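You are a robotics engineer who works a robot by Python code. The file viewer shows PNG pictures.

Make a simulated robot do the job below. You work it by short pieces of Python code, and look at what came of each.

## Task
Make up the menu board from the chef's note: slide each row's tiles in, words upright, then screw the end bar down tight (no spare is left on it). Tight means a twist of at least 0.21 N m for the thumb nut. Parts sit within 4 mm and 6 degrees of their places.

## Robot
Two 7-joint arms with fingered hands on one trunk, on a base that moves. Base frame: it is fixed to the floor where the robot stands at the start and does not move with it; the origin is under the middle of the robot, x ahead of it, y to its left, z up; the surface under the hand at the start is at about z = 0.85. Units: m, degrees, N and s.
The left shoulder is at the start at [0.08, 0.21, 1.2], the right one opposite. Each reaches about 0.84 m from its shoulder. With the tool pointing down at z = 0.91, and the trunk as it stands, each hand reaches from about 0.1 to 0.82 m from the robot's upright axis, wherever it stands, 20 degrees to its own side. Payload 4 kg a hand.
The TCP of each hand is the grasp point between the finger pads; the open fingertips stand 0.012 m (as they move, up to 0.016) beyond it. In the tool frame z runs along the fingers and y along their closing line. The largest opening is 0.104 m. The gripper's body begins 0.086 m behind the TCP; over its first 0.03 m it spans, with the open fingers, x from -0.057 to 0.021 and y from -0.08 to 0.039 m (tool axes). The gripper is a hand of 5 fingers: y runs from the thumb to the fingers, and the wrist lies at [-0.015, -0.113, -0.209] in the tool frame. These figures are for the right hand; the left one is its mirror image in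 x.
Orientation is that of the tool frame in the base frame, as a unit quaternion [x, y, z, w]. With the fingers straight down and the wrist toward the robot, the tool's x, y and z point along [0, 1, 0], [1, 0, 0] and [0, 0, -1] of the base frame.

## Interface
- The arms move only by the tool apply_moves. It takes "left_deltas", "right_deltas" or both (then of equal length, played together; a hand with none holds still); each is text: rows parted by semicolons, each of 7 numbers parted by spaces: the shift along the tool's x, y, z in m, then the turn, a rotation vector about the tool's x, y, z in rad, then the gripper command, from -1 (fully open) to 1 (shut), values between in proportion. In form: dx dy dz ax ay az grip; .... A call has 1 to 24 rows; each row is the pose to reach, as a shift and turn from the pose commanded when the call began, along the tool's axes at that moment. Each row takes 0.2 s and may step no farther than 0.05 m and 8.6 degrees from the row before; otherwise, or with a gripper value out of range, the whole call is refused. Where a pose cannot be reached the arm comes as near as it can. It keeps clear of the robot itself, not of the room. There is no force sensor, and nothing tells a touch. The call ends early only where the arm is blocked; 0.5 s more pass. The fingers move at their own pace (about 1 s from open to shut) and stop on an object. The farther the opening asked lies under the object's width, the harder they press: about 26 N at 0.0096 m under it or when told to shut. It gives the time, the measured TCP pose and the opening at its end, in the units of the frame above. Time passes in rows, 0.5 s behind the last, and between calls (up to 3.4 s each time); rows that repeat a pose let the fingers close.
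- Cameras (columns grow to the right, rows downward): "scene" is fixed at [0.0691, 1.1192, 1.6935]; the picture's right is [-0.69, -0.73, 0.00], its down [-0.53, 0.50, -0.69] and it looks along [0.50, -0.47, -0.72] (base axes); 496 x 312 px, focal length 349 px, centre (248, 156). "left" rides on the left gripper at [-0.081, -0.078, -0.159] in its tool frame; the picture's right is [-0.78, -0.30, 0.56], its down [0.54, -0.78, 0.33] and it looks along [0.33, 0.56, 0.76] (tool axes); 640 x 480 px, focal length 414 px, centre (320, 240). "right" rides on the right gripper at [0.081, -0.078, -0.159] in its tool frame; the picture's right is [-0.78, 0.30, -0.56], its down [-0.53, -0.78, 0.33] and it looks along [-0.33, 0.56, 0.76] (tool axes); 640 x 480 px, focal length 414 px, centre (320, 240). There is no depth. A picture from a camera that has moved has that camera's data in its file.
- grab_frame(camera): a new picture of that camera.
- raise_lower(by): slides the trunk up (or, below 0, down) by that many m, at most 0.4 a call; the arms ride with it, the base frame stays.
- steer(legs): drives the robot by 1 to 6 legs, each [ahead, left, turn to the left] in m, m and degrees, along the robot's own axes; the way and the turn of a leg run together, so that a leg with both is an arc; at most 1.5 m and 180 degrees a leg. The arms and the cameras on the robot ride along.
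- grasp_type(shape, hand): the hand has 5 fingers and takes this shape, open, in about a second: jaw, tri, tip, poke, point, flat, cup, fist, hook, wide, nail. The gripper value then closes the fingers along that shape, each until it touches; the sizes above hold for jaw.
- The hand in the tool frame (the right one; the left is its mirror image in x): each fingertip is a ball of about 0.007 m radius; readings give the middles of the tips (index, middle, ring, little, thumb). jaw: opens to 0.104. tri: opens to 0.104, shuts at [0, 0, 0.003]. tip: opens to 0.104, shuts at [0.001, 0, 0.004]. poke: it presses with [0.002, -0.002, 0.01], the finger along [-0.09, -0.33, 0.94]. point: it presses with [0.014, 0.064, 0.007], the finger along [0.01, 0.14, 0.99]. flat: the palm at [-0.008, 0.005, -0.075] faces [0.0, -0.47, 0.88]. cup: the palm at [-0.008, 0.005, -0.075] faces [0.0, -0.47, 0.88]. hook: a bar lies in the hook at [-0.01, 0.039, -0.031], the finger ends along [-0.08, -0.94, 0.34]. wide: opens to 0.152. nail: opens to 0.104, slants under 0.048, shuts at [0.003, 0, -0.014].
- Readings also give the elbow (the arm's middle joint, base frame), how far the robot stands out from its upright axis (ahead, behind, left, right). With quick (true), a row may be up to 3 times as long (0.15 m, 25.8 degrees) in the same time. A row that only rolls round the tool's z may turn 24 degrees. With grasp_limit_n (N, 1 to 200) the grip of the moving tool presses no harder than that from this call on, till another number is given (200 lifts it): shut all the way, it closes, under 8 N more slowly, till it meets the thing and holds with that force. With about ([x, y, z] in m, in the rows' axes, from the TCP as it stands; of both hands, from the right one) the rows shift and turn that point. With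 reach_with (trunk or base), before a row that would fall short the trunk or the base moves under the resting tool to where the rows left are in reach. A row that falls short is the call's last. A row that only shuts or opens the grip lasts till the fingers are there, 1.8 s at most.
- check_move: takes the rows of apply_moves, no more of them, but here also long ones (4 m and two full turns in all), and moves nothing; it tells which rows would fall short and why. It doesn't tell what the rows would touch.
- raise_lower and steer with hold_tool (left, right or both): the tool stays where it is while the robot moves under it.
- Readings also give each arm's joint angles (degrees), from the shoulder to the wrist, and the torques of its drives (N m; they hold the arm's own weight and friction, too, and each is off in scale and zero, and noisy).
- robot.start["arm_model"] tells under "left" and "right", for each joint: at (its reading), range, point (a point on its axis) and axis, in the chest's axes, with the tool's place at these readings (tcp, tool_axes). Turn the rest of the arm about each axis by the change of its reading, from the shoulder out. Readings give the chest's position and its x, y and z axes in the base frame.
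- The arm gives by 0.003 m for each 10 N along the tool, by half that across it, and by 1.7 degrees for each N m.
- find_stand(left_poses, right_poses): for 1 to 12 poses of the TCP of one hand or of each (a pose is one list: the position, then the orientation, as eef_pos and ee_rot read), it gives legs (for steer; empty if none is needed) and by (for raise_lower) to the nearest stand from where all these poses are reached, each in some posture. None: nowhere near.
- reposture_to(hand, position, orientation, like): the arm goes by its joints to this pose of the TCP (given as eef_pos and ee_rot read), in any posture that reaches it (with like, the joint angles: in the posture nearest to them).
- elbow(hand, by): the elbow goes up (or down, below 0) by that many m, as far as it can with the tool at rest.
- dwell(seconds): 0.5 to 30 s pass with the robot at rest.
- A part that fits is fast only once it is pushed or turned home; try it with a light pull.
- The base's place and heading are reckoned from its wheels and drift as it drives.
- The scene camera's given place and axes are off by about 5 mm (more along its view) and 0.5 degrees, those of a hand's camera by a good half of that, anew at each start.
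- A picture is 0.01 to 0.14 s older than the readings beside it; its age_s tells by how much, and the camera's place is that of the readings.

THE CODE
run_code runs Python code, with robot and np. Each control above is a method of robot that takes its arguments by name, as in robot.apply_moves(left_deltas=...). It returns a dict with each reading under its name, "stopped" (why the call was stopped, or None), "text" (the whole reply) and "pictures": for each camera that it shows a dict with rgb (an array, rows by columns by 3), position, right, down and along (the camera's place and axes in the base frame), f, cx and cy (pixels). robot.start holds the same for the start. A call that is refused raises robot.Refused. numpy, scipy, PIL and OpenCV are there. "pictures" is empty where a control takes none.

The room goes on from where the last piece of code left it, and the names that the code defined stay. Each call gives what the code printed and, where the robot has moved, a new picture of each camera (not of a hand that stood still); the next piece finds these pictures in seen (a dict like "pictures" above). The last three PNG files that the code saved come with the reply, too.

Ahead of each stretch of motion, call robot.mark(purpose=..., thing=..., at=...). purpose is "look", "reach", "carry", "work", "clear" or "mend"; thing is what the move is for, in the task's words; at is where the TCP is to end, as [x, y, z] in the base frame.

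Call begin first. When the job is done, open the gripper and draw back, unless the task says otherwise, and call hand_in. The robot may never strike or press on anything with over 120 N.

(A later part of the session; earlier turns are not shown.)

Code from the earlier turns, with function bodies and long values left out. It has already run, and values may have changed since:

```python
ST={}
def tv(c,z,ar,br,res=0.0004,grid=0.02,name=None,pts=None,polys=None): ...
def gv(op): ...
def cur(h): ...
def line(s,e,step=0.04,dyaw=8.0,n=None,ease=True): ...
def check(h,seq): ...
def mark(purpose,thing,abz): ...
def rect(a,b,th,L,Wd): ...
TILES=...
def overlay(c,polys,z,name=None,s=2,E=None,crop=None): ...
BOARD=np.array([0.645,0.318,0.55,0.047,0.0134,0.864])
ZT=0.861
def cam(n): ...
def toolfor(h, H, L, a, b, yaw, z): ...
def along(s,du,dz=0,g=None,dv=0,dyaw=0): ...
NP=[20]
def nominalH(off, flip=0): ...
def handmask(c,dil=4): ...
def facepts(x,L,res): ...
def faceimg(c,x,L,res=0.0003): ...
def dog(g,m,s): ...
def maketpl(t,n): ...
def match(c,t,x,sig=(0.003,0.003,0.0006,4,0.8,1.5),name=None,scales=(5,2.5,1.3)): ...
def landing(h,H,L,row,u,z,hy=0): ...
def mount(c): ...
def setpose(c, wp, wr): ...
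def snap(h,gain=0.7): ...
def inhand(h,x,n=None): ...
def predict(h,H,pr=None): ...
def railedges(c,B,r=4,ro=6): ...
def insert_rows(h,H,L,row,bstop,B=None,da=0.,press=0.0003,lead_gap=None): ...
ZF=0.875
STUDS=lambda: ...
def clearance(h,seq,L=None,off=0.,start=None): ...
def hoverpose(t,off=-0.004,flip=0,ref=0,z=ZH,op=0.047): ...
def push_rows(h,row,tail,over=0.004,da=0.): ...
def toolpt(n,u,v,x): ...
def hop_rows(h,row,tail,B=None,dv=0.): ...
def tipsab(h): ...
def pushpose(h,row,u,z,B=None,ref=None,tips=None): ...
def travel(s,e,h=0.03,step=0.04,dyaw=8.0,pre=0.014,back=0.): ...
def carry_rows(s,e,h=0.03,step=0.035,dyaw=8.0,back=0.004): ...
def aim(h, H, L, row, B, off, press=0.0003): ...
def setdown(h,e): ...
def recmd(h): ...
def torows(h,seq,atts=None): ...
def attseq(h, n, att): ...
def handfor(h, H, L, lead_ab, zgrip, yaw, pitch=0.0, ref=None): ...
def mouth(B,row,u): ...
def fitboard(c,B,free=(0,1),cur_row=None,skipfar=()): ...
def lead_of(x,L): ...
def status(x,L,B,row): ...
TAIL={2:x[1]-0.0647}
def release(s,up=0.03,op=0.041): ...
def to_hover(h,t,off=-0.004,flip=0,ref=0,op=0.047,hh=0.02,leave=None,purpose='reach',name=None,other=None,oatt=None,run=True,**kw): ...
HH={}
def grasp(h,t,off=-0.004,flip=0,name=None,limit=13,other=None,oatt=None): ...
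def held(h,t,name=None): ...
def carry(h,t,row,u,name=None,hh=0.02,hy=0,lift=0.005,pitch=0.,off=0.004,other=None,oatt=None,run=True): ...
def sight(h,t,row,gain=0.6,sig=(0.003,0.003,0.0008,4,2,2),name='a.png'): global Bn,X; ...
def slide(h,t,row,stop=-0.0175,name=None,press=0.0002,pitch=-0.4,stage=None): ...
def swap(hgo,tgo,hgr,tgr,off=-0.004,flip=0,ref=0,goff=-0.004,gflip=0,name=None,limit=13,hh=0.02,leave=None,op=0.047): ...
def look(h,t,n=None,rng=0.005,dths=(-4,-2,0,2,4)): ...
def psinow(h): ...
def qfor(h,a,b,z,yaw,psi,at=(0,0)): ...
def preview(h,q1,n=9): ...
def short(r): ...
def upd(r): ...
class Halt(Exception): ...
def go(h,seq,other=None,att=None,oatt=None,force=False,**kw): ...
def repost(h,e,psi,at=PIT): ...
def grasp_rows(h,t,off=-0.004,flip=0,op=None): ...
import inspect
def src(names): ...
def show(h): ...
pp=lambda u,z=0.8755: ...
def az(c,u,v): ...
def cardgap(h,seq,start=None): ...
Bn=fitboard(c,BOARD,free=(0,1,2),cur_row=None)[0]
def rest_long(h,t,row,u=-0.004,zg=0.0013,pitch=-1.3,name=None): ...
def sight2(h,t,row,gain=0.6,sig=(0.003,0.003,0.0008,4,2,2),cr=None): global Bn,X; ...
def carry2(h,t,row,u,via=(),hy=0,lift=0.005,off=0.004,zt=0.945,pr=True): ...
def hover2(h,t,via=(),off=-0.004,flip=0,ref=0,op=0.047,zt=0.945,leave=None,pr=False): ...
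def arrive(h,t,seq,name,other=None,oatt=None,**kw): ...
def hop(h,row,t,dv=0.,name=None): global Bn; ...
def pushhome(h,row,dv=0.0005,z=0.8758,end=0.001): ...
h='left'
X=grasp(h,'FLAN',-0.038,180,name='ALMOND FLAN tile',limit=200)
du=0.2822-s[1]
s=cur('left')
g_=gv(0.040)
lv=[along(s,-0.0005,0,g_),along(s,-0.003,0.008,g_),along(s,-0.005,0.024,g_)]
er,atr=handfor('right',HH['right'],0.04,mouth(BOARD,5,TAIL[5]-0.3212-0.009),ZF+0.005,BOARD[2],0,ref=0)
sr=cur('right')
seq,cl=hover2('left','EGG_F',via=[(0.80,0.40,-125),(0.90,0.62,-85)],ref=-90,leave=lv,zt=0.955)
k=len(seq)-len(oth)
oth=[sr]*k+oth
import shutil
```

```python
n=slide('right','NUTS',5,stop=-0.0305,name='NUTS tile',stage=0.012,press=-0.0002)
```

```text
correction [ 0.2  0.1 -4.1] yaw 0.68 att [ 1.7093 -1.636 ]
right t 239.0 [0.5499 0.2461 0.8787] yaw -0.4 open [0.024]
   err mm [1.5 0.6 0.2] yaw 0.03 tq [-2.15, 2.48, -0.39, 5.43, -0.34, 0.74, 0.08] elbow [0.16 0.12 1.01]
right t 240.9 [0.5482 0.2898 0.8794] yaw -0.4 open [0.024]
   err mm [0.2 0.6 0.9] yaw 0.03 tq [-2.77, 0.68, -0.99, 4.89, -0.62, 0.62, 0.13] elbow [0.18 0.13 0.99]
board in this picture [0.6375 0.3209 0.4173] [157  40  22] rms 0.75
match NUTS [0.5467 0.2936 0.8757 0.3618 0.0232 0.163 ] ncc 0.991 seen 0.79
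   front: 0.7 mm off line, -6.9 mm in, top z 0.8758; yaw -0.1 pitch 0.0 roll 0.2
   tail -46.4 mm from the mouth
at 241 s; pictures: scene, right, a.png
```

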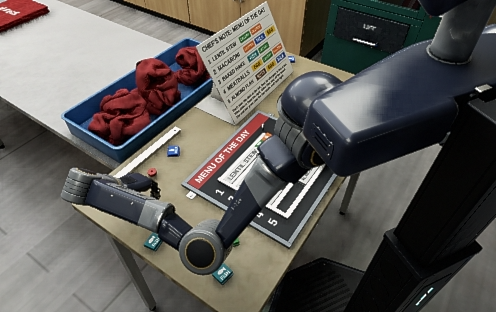

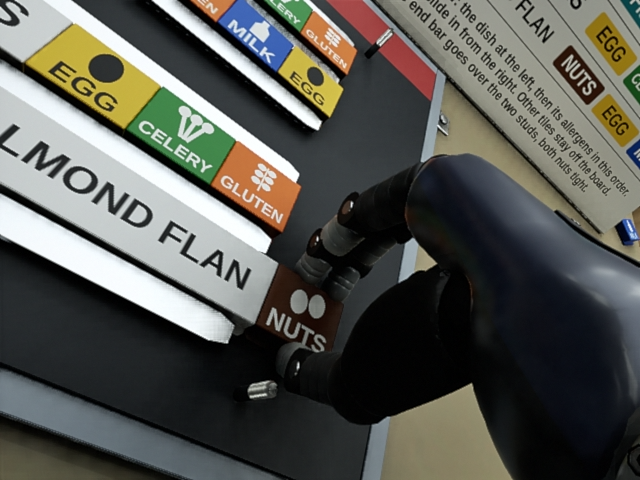

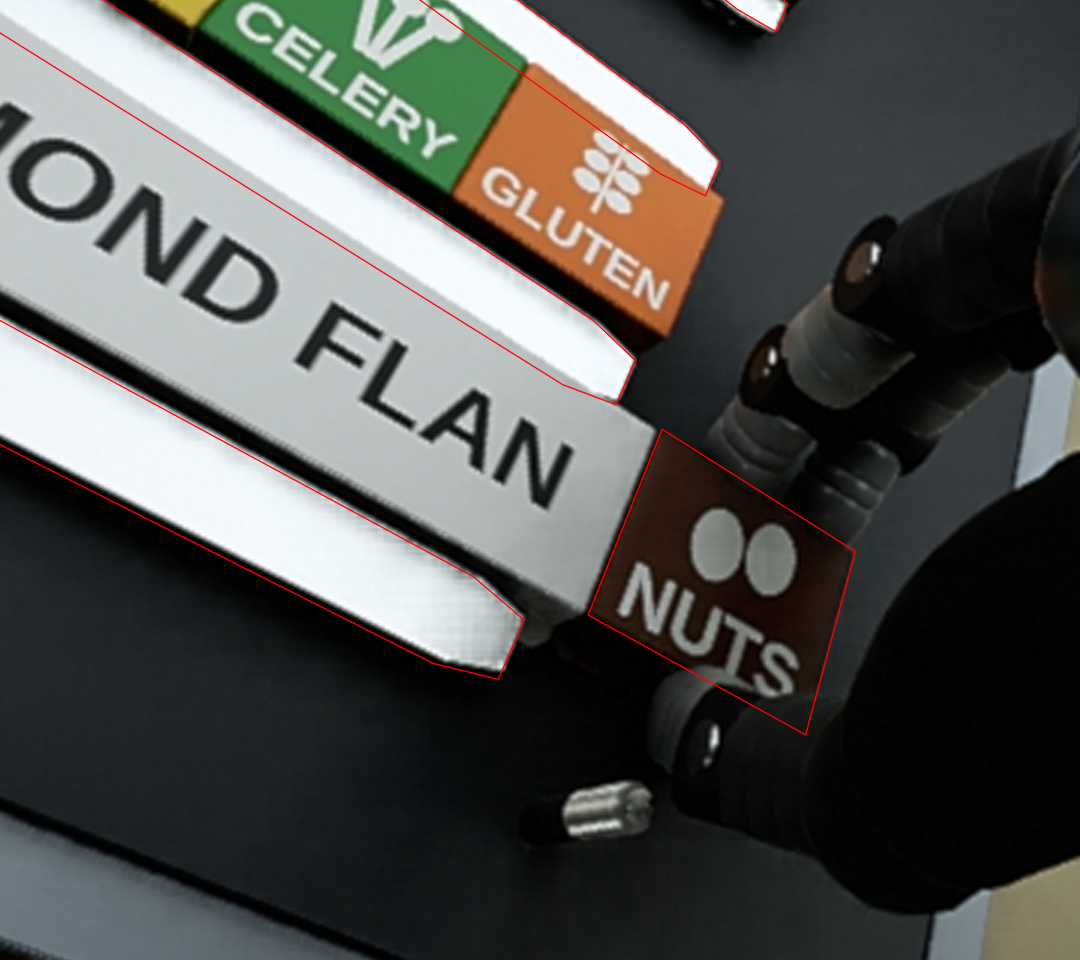

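```python
s=cur('right'); g_=gv(0.040)
lv=[along(s,-0.0005,0,g_),along(s,-0.003,0.008,g_),along(s,-0.006,0.024,g_)]
X=swap('right','HAKE','left','EGG_F',off=-0.056,ref=0,goff=-0.005,name='EGG tile',limit=13,leave=lv,hh=0.012)
overlay(cam('R%d'%(NP[0]-1)),[rect(*TILES['HAKE'][:4],0.032)],ZT,'a.png',2);
seq,at,cl=carry2('left','EGG_F',5,TAIL[5]-0.3205-0.009,via=[(0.92,0.60,-45),(0.78,0.38,-15)]); print(psinow('left')); r=check('left',seq+[along(seq[-1],0.05,-0.005)])
```

```text
rows 16 stud clearance 3.8 mm (row 1), over tiles 9000.0 mm (row None)
   rows 16 stud clearance 3.8 mm (row 1), over tiles 9000.0 mm (row None)
right t 245.3 [ 0.552  -0.0882  0.8937] yaw 0.7 open [0.0444]
   err mm [1.9 0.8 0.7] yaw -0.03 tq [-2.13, 9.41, 2.59, 3.77, 0.8, 0.62, 0.05] elbow [0.16 0.04 1.08]
left t 245.3 [0.8504 0.7809 0.8651] yaw -87.5 open [0.0262]
   err mm [0.5 1.5 0.8] yaw -0.17 tq [0.01, 12.68, 4.64, 1.5, 0.78, -0.05, -0.11] elbow [0.57 0.83 1.05]
   fused-cmd [1.  0.4 1.2] rot [ 0.11 -0.02 -0.03]
R100 HAKE [ 0.5495 -0.033   0.7   ] -> [ 0.5499 -0.0345  0.7519  0.1688  0.0315] [100  16  80  11] 0.23
   fused-cmd [1.  0.6 1. ] rot [-0.15  0.1  -0.17]
match EGG_F [  0.8549   0.7827   0.8616 -86.896    0.5989  -0.3633] ncc 0.950 seen 0.63
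   in hand [ 0.0047 -0.0029  0.0031] [[-0.0087, 0.0189, 0.004], [0.008, 0.0192, 0.0039], [-0.0002, -0.0237, 0.0027]]
[  0.85    0.78    0.87  -87.364   1.   ] ..........|.001234443|332223334453
[  0.858   0.744   0.916 -79.628   1.   ] ..........|..01234433|222222223342
[  0.85    0.639   0.936 -59.13    1.   ] ........01|2345654321|111112223445
[  0.815   0.537   0.941 -41.573   1.   ] 5444344445|5678654333|334445667875
[  0.761   0.444   0.941 -27.032   1.   ] 7777777777|7777777777|777777777775
[  0.693   0.36    0.938 -15.13    1.   ] 2222223576|5433322223|344567899876
[ 0.615  0.285  0.929 -5.584  1.   ] ....013542|100.......|..0123467876
[ 0.552  0.237  0.897 -0.033  1.   ] ....013432|10........|..0123457775
   rows 24 stud clearance 42.8 mm (row 24), over tiles 38.5 mm (row 19)
   card gap 128 mm (row 14)
44.0
every row is in reach
left fingertips at the last pose, as now bent (base frame): [[0.496, 0.398, 0.874], [0.493, 0.414, 0.874], [0.463, 0.425, 0.941], [0.459, 0.435, 0.946], [0.453, 0.397, 0.874]]
at 245 s; pictures: scene, right, left, a.png
```

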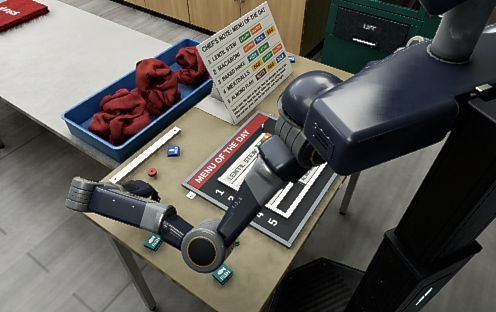

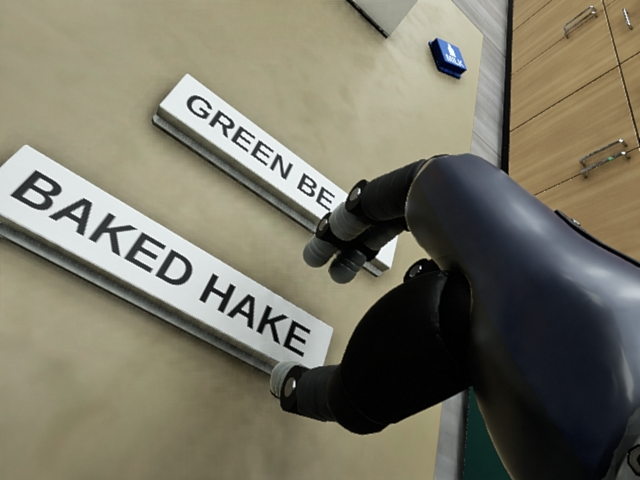

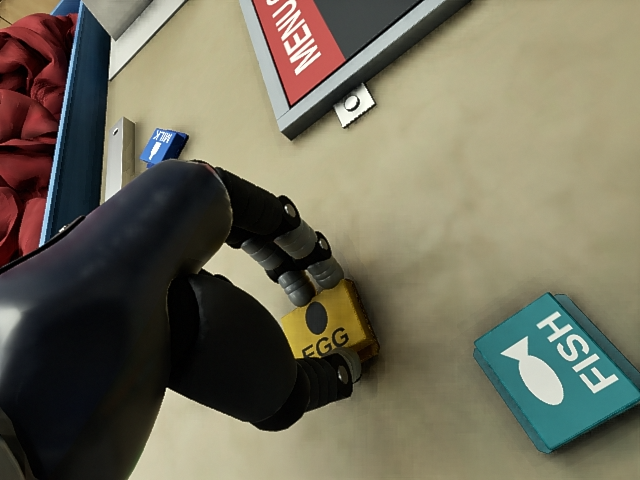

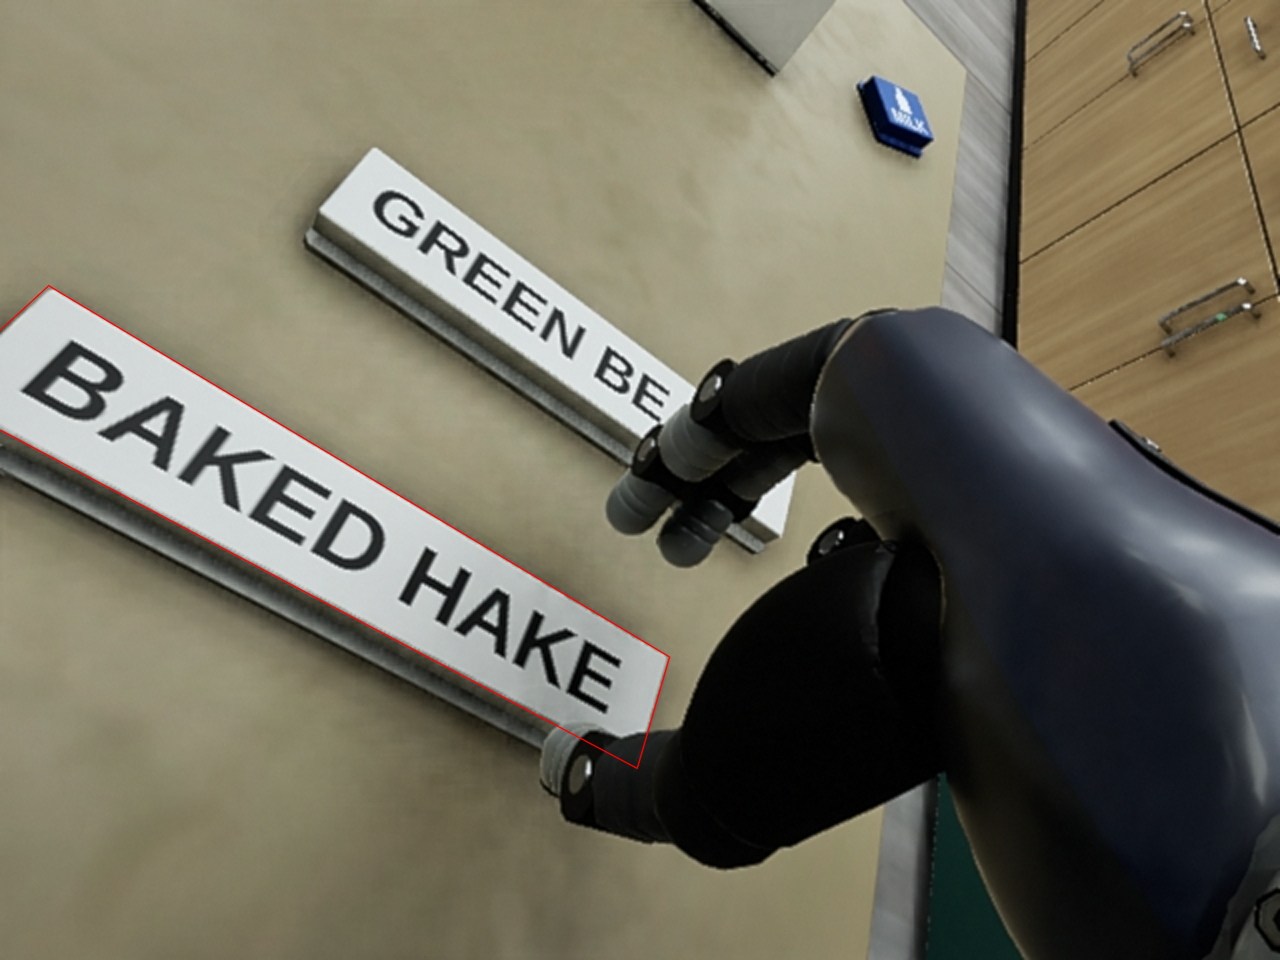

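```python
assert cl>0.004
mark('carry','EGG tile',seq[-1]); go('left',seq,att=(at,2,len(seq)-3)); sight('left','EGG_F',5); print(ST['left_joint angles'])
```

```text
left t 251.3 [0.5522 0.2392 0.8834] yaw -0.0 open [0.0262]
   err mm [ 0.8 -1.5  0.1] yaw -0.02 tq [0.06, 9.08, 0.65, 2.36, -0.9, 0.16, -0.07] elbow [0.48 0.53 0.97]
   fused-cmd [ 0.9 -1.4 -0.1] rot [ 0.06 -0.04 -0.08]
board in this picture [0.6375 0.3187 0.4173] [18  3  8] rms 0.39
match EGG_F [0.5492 0.2447 0.8792 1.3076 0.6638 0.4952] ncc 0.944 seen 0.62
   front: 2.5 mm off line, -53.6 mm in, top z 0.8794; yaw 0.9 pitch 0.7 roll 0.5
[-55.0, 23.0, -13.8, 88.1, -36.4, -112.0, 85.5]
at 251 s; pictures: scene, left, a.png
```

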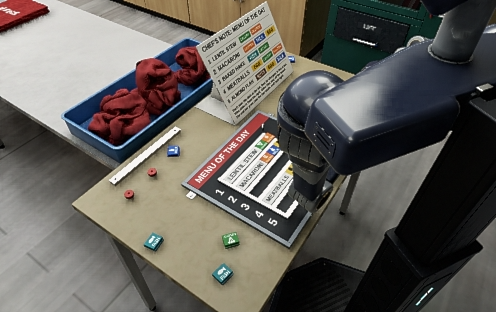

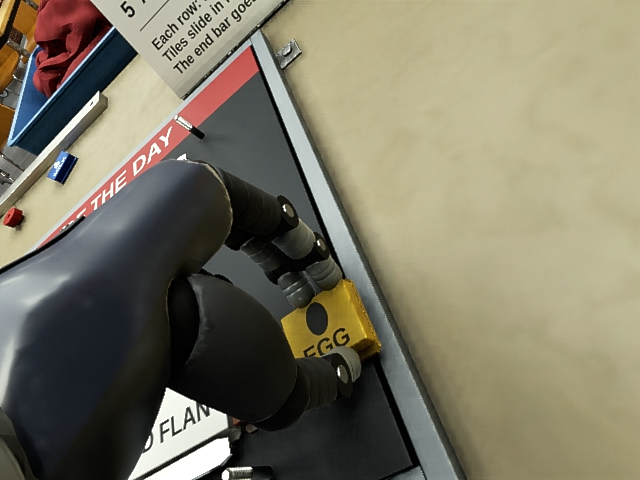

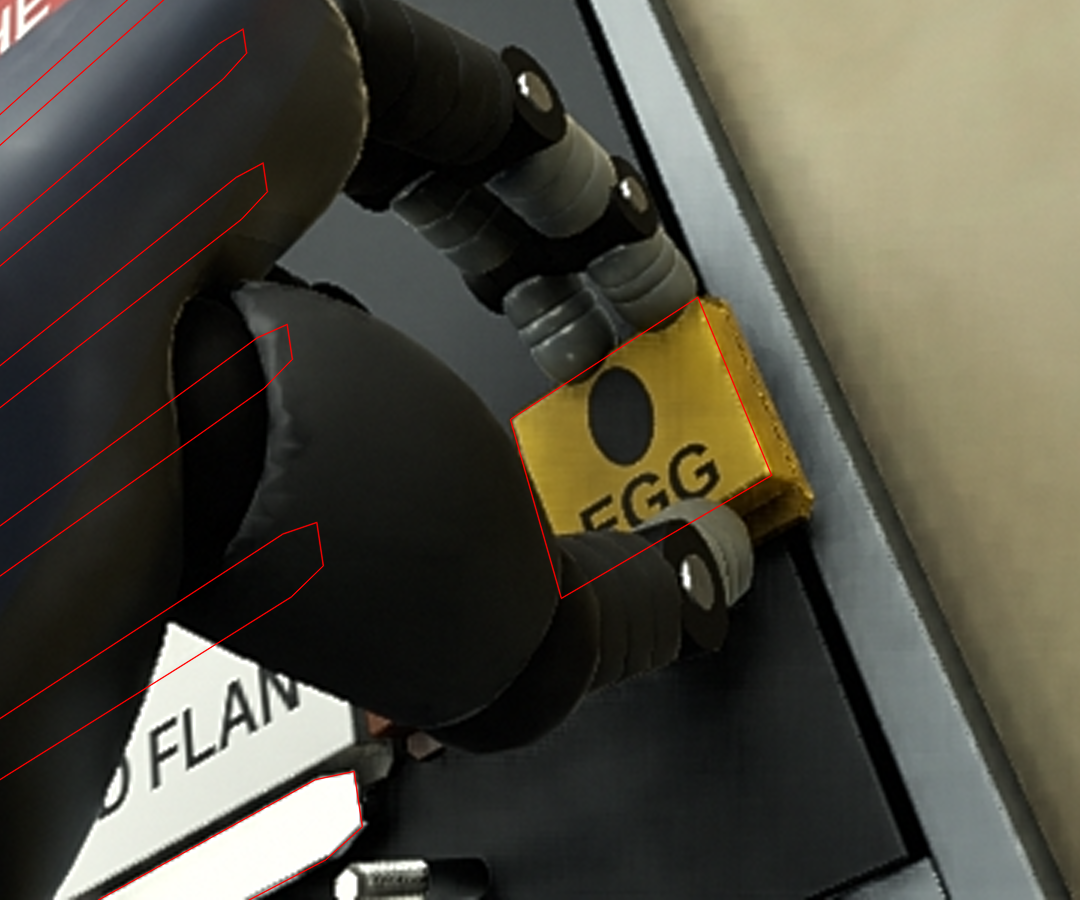

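```python
TAIL[5]=mouth(Bn,5,0)[1]-0.0464
n=slide('left','EGG_F',5,stop=-0.0305,name='EGG tile',stage=0.016); print(ST['left_joint angles'])
```

```text
correction [-2.9  0.  -4.4] yaw -0.85 att [ 1.686  -1.7067]
left t 253.0 [0.549  0.2646 0.8796] yaw -1.1 open [0.0256]
   err mm [0.  1.4 0.8] yaw -0.15 tq [-0.1, 6.98, 0.33, 2.17, -0.75, -0.14, -0.1] elbow [0.48 0.55 0.96]
left t 254.3 [0.5491 0.288  0.8798] yaw -0.9 open [0.0254]
   err mm [0.3 0.5 1. ] yaw 0.01 tq [0.12, 5.46, 0.5, 1.81, -0.49, -0.37, -0.14] elbow [0.48 0.58 0.95]
board in this picture [0.638  0.3198 0.4173] [42 22  2] rms 0.37
match EGG_F [ 0.5468  0.2932  0.8751 -2.0798  1.4979 -0.8045] ncc 0.950 seen 0.63
   front: 1.1 mm off line, -6.2 mm in, top z 0.8756; yaw -2.5 pitch 1.5 roll -0.8
   tail -45.7 mm from the mouth
[-54.3, 13.2, -14.8, 99.3, -38.7, -112.1, 84.7]
at 254 s; pictures: scene, left, a.png
```

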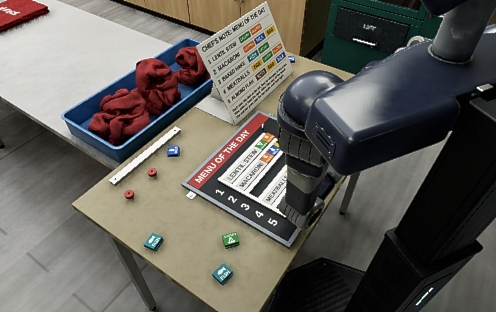

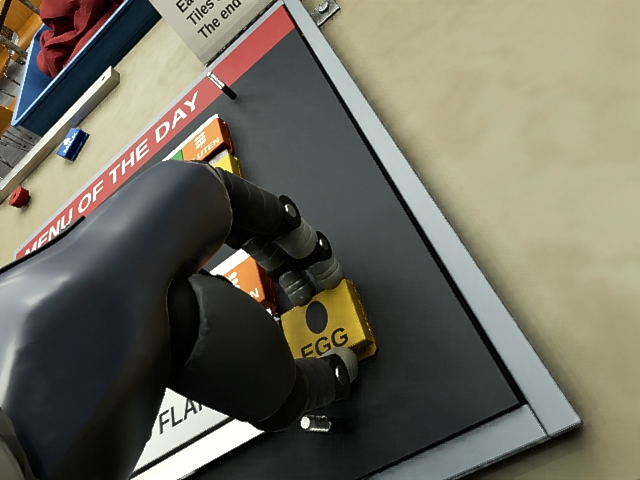

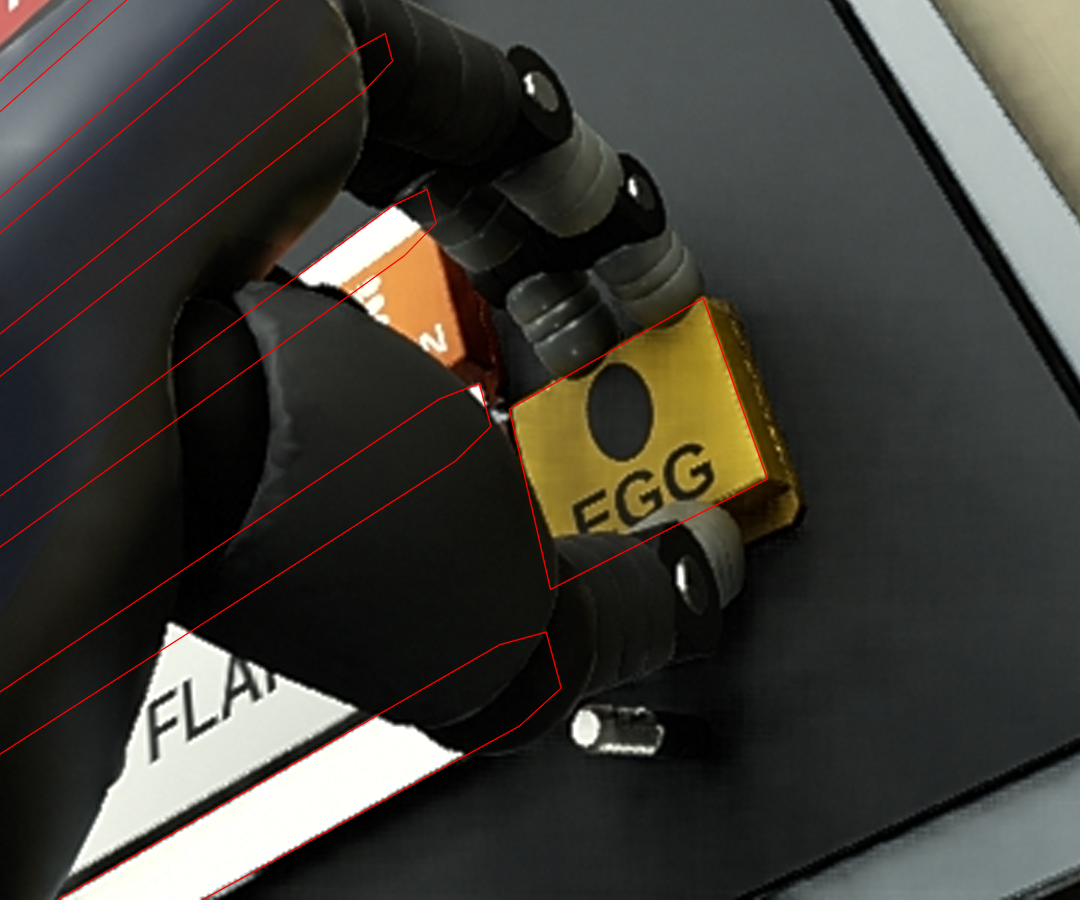

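```python
s=along(cur('left'),0,0,dv=-0.0002,dyaw=2.3); g_=gv(0.040)
lv=[s,along(s,-0.0005,0,g_),along(s,-0.003,0.008,g_),along(s,-0.006,0.024,g_)]
seq,cl=hover2('left','MILK_F',via=[(0.78,0.38,5)],ref=40,op=0.042,leave=lv,pr=True); assert cl>0.002
n=arrive('left','MILK_F',seq,'MILK tile'); nMILK=n
tv(cam(n),0.8645,(0.90,1.06),(0.42,0.68),res=0.00025,grid=0.01,name='b.png');
```

```text
[0.549 0.288 0.879 1.365 1.   ] .......031|00........|..0123454433
[0.549 0.282 0.903 1.365 0.231] ......0220|..........|...012355444
[0.629 0.322 0.933 4.688 0.203] ....013321|0.........|...012356765
[ 0.732  0.382  0.938 11.903  0.196] 6666786543|210.......|.01234568876
[ 0.831  0.447  0.937 21.619  0.193] 9999998765|4322111112|233456789976
[ 0.926  0.519  0.926 33.83   0.192] 9999999987|6655444444|556788999976
[ 0.966  0.552  0.896 40.293  0.192] 9999999999|8877666667|778999999875
   rows 20 stud clearance 6.7 mm (row 2), over tiles 31.8 mm (row 1)
   card gap 80 mm (row 20)
left t 259.4 [0.9639 0.5533 0.8932] yaw 40.1 open [0.0415]
   err mm [-1.9  1.   0.2] yaw -0.15 tq [0.11, 10.42, -2.35, 2.9, -0.63, 0.93, -0.04] elbow [0.58 0.52 0.99]
   fused-cmd [-1.3  0.8  0.2] rot [ 0.01  0.2  -0.15]
L104 MILK_F [ 0.9632  0.5553 40.2931] -> [ 0.9641  0.5555 39.9787  0.0398  0.0315] [27 23 18 19] 0.18
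[-9.5, 33.8, 32.5, 78.8, -46.1, -80.4, 45.5]
at 259 s; pictures: scene, left, a.png, b.png
```

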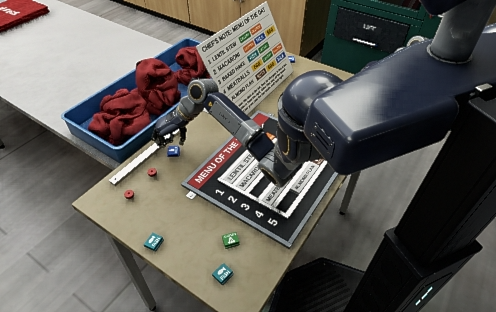

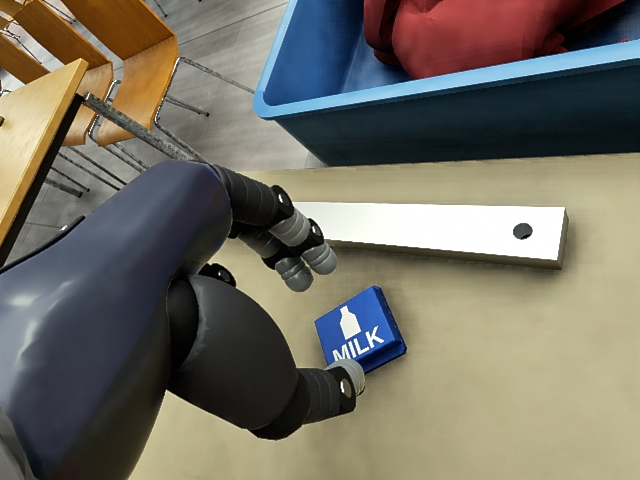

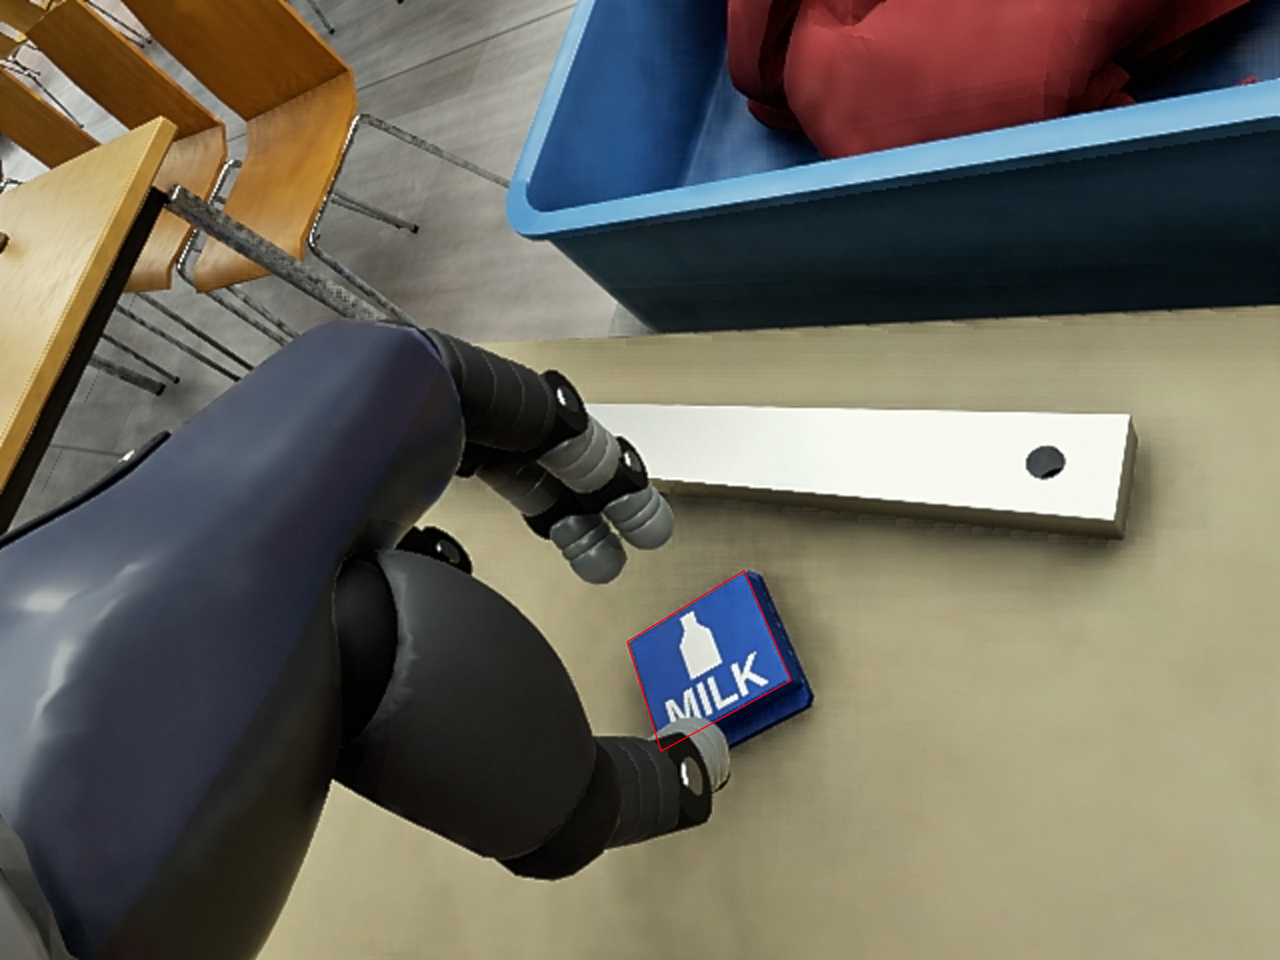

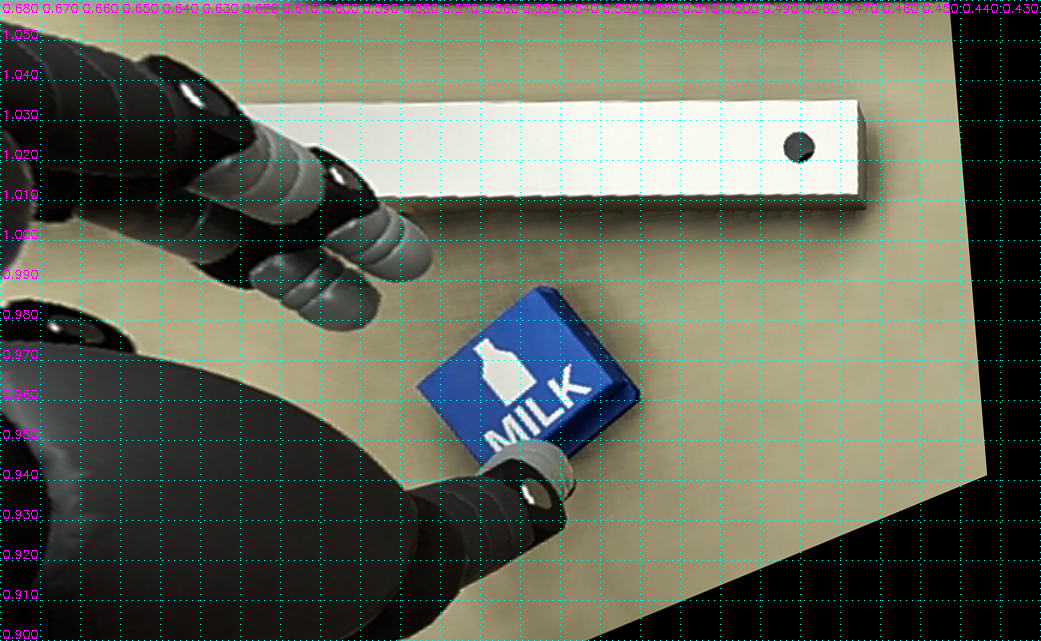

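```python
X=grasp('left','MILK_F',off=-0.005,name='MILK tile')
seq,at,cl=carry2('left','MILK_F',5,-0.0457-0.0095,via=[(0.78,0.38,8)],pr=False); assert cl>0.004
mark('carry','MILK tile',seq[-1]); go('left',seq,att=(at,2,len(seq)-3)); sight('left','MILK_F',5); print(ST['left_joint angles'])
```

```text
left t 261.6 [0.9671 0.5527 0.8638] yaw 40.1 open [0.0282]
   err mm [-0.2  1.1 -0.5] yaw 0.17 tq [-0.02, 10.56, -1.95, 2.77, -0.71, 0.91, -0.01] elbow [0.58 0.52 0.99]
   fused-cmd [ 0.3  0.7 -0.7] rot [0.03 0.2  0.17]
match MILK_F [ 0.9633  0.5547  0.8615 40.1951 -0.1116 -0.6292] ncc 0.991 seen 0.64
   in hand [ 0.0048 -0.0016  0.0024] [[-0.0095, 0.0199, 0.0046], [0.0078, 0.0202, 0.0045], [0.0007, -0.0221, 0.0018]]
   rows 20 stud clearance 41.9 mm (row 20), over tiles 39.9 mm (row 15)
   card gap 77 mm (row 1)
left t 266.0 [0.5498 0.2412 0.8805] yaw 0.3 open [0.0263]
   err mm [-0.4  0.1 -2. ] yaw 0.06 tq [0.2, 8.95, -0.05, 2.52, -0.88, 0.2, -0.1] elbow [0.46 0.53 0.97]
   fused-cmd [-0.3 -0.4 -2.3] rot [ 0.32 -0.15  0.06]
board in this picture [0.6385 0.3207 0.4173] [19  7  7] rms 0.35
match MILK_F [ 0.5481  0.2457  0.878   0.5891 -0.5508  0.4594] ncc 0.973 seen 0.64
   front: 0.6 mm off line, -54.6 mm in, top z 0.8778; yaw 0.2 pitch -0.6 roll 0.5
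[-69.0, 23.0, 4.1, 86.4, -43.7, -109.1, 81.9]
at 266 s; pictures: scene, left, a.png
```

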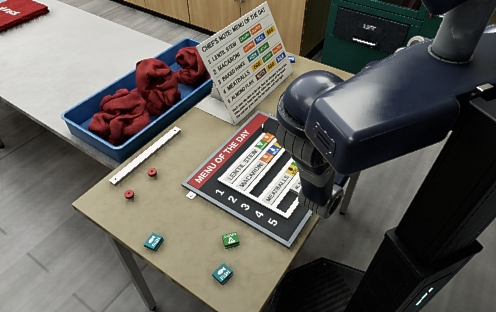

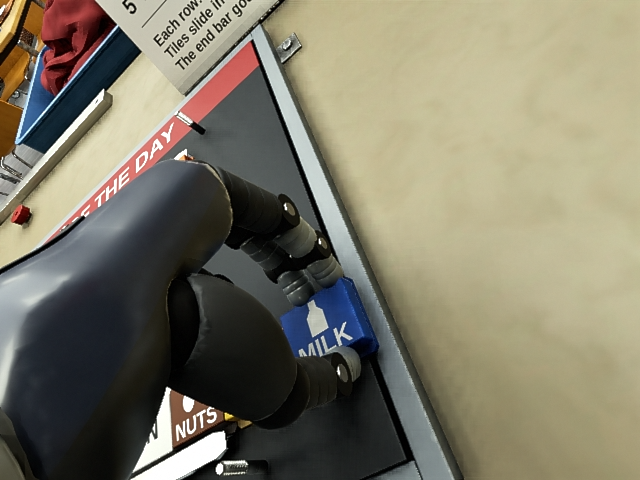

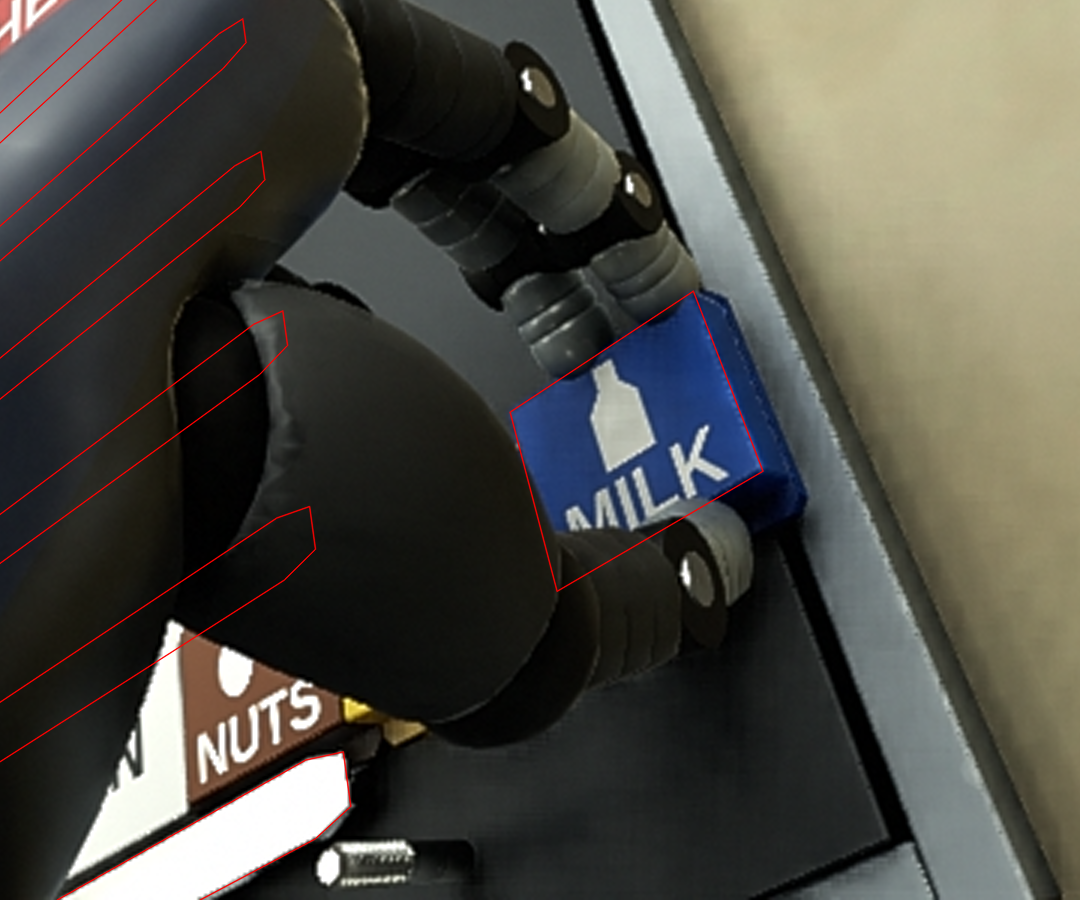

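```python
TAIL[5]=mouth(Bn,5,0)[1]-0.0457
n=slide('left','MILK_F',5,stop=-0.0305,name='MILK tile',stage=0.016); print(ST['left_joint angles'])
```

```text
correction [-0.7 -0.  -3.3] yaw -0.18 att [1.95  0.515]
left t 267.6 [0.5489 0.2639 0.8789] yaw 0.4 open [0.0261]
   err mm [-0.3 -1.8  1. ] yaw 0.22 tq [-0.36, 6.52, -0.12, 1.91, -0.47, -0.38, -0.12] elbow [0.46 0.55 0.96]
left t 268.8 [0.5494 0.2868 0.8777] yaw 0.4 open [0.0261]
   err mm [ 0.4 -2.7 -0.2] yaw 0.22 tq [0.39, 5.28, 0.41, 1.51, -0.41, -0.43, -0.18] elbow [0.46 0.57 0.95]
board in this picture [0.6379 0.3196 0.4173] [28 24  3] rms 0.38
match MILK_F [ 0.5484  0.2924  0.8744  0.4819  0.1239 -0.2451] ncc 0.973 seen 0.64
   front: 1.9 mm off line, -6.7 mm in, top z 0.8744; yaw 0.1 pitch 0.1 roll -0.2
   tail -46.2 mm from the mouth
[-69.8, 14.5, 3.7, 97.0, -43.1, -111.2, 81.8]
at 269 s; pictures: scene, left, a.png
```

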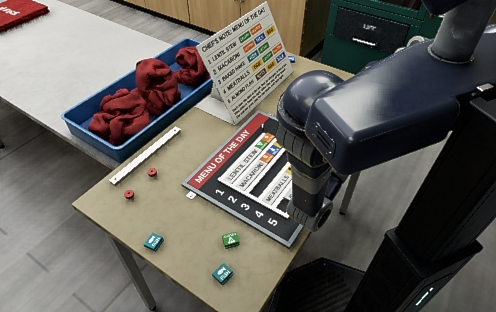

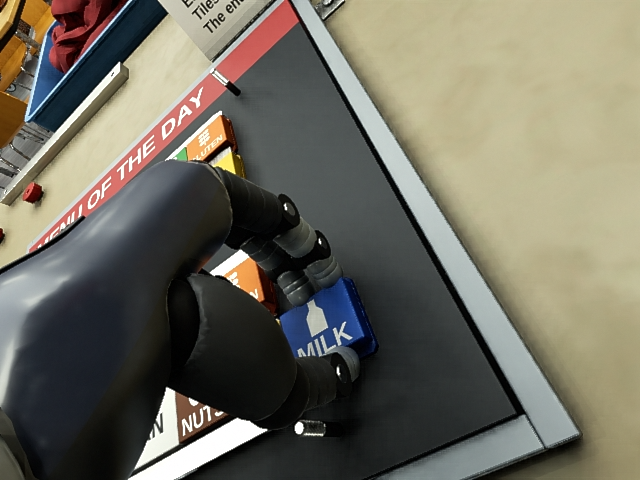

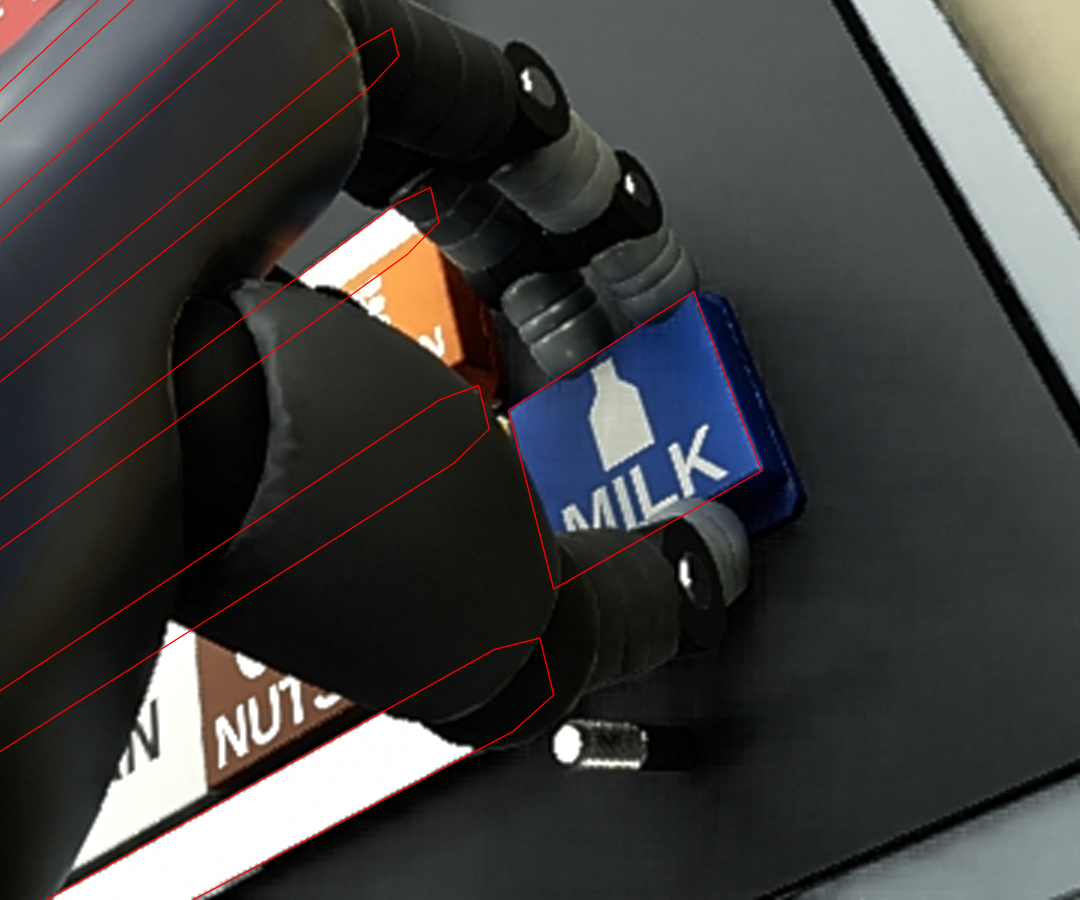

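```python
hop('left',5,'MILK_F',dv=-0.0016,name='MILK tile')
c=cam('L%d'%NP[0]); tv(c,ZF,(0.50,0.60),(0.25,0.40),res=0.00015,grid=0.01,name='b.png');
```

```text
rows 10 stud clearance 3.1 mm (row 2), over tiles 30.9 mm (row 1)
left t 272.0 [0.5452 0.2527 0.8772] yaw -18.6 open [0.0114]
   err mm [-0.3 -0.8  0.8] yaw 0.18 tq [-0.07, 7.66, -0.02, 2.74, -0.84, 0.41, -0.04] elbow [0.47 0.58 0.96]
[array([0.5532, 0.2421, 0.8721]), array([0.5595, 0.2576, 0.8725]), array([0.5341, 0.257 , 0.8732])]
   fused-cmd [ 0.3 -0.9  0.3] rot [-0.01 -0.07  0.16]
board in this picture [0.637  0.32   0.4173] [20  0  7] rms 0.08
row line at [0.5453 0.3193]
at 272 s; pictures: scene, left, a.png, b.png
```

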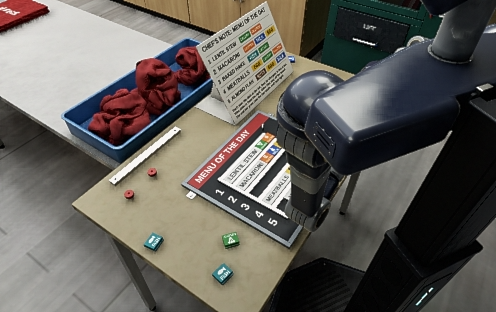

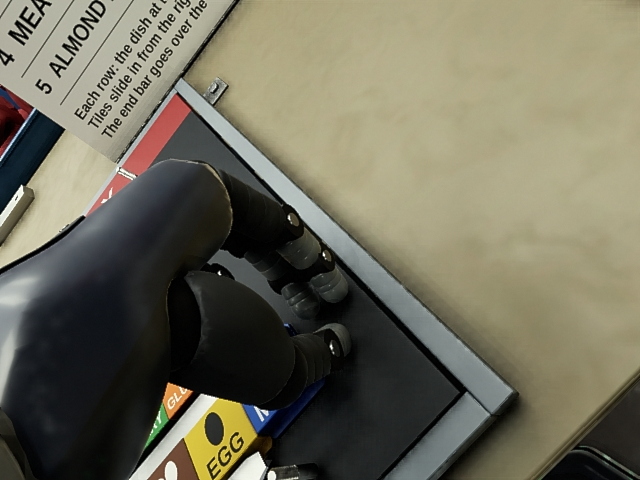

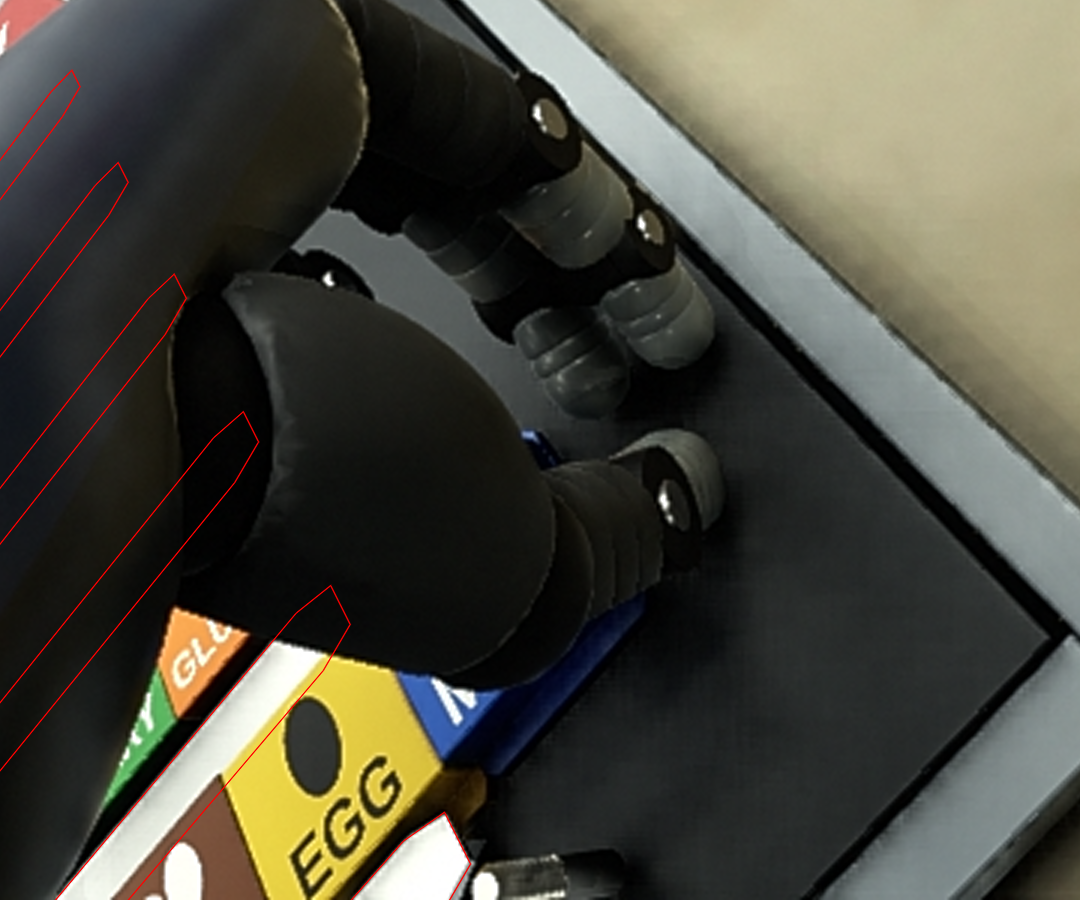

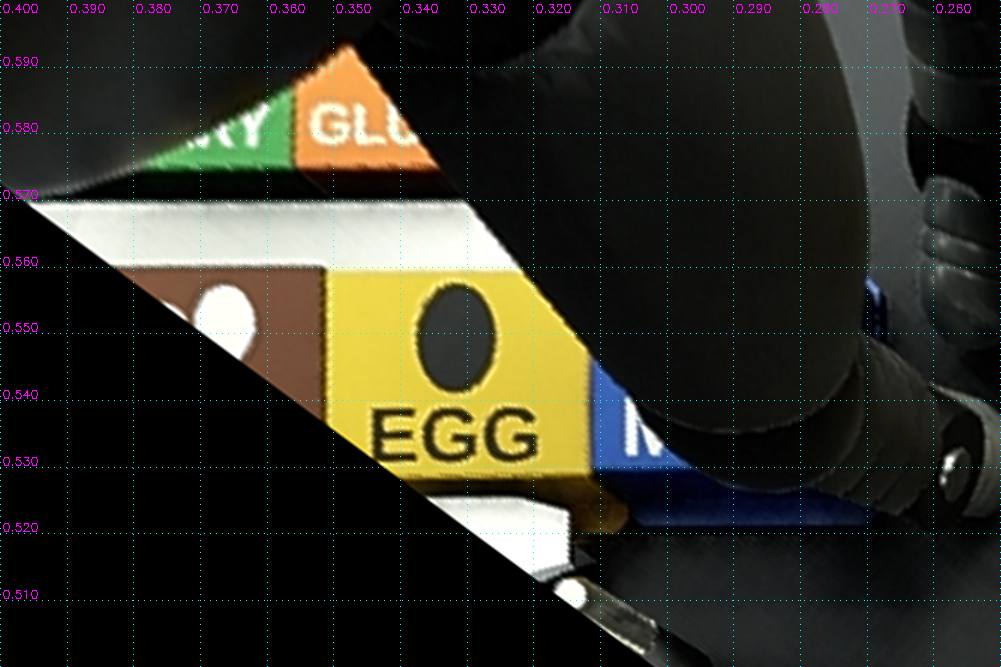

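```python
TAIL[5]=0.2725
n=pushhome('left',5,dv=0.0005,end=0.0005)
```

```text
rows 9 stud clearance -3.5 mm (row 5), over tiles 23.8 mm (row 7)
Traceback (most recent call last):
  File "code140", line 2, in <module>
    n=pushhome('left',5,dv=0.0005,end=0.0005)
  File "code121", line 6, in pushhome
    assert clearance(h,seq+rest)>0.002
           ^^^^^^^^^^^^^^^^^^^^^^^^^^^
AssertionError
at 272 s; pictures: none, as the robot has not moved
```

```python
srcc=inspect.getsource(clearance).replace("0.104,0.028); d=(op-0.028)/2","0.104,MINOP[0]); d=(op-0.028)/2*(1 if op>0.028 else 0.8)"); MINOP=[0.028]; exec(srcc)
MINOP[0]=0.010
n=pushhome('left',5,dv=0.0008,end=0.0005)
```

```text
rows 9 stud clearance 3.6 mm (row 6), over tiles 23.8 mm (row 7)
left t 273.6 [0.5452 0.2955 0.8761] yaw -19.6 open [0.0118]
   err mm [0.3 0.  0.3] yaw -0.03 tq [0.05, 5.94, 0.21, 2.23, -0.74, 0.18, -0.16] elbow [0.47 0.62 0.95]
[array([0.5524, 0.284 , 0.8715]), array([0.559 , 0.2994, 0.8719]), array([0.5321, 0.2991, 0.8727])]
left t 274.8 [0.544  0.3079 0.8751] yaw -19.8 open [0.011]
   err mm [-0.8 -1.1 -0.7] yaw -0.19 tq [0.4, 2.56, 0.78, 1.93, -0.79, -0.85, -0.28] elbow [0.47 0.63 0.95]
[array([0.5523, 0.2975, 0.8715]), array([0.5589, 0.3129, 0.8719]), array([0.5338, 0.3126, 0.8727])]
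board in this picture [0.6369 0.3209 0.4173] [28 19  0] rms 0.42
at 275 s; pictures: scene, left, a.png
```

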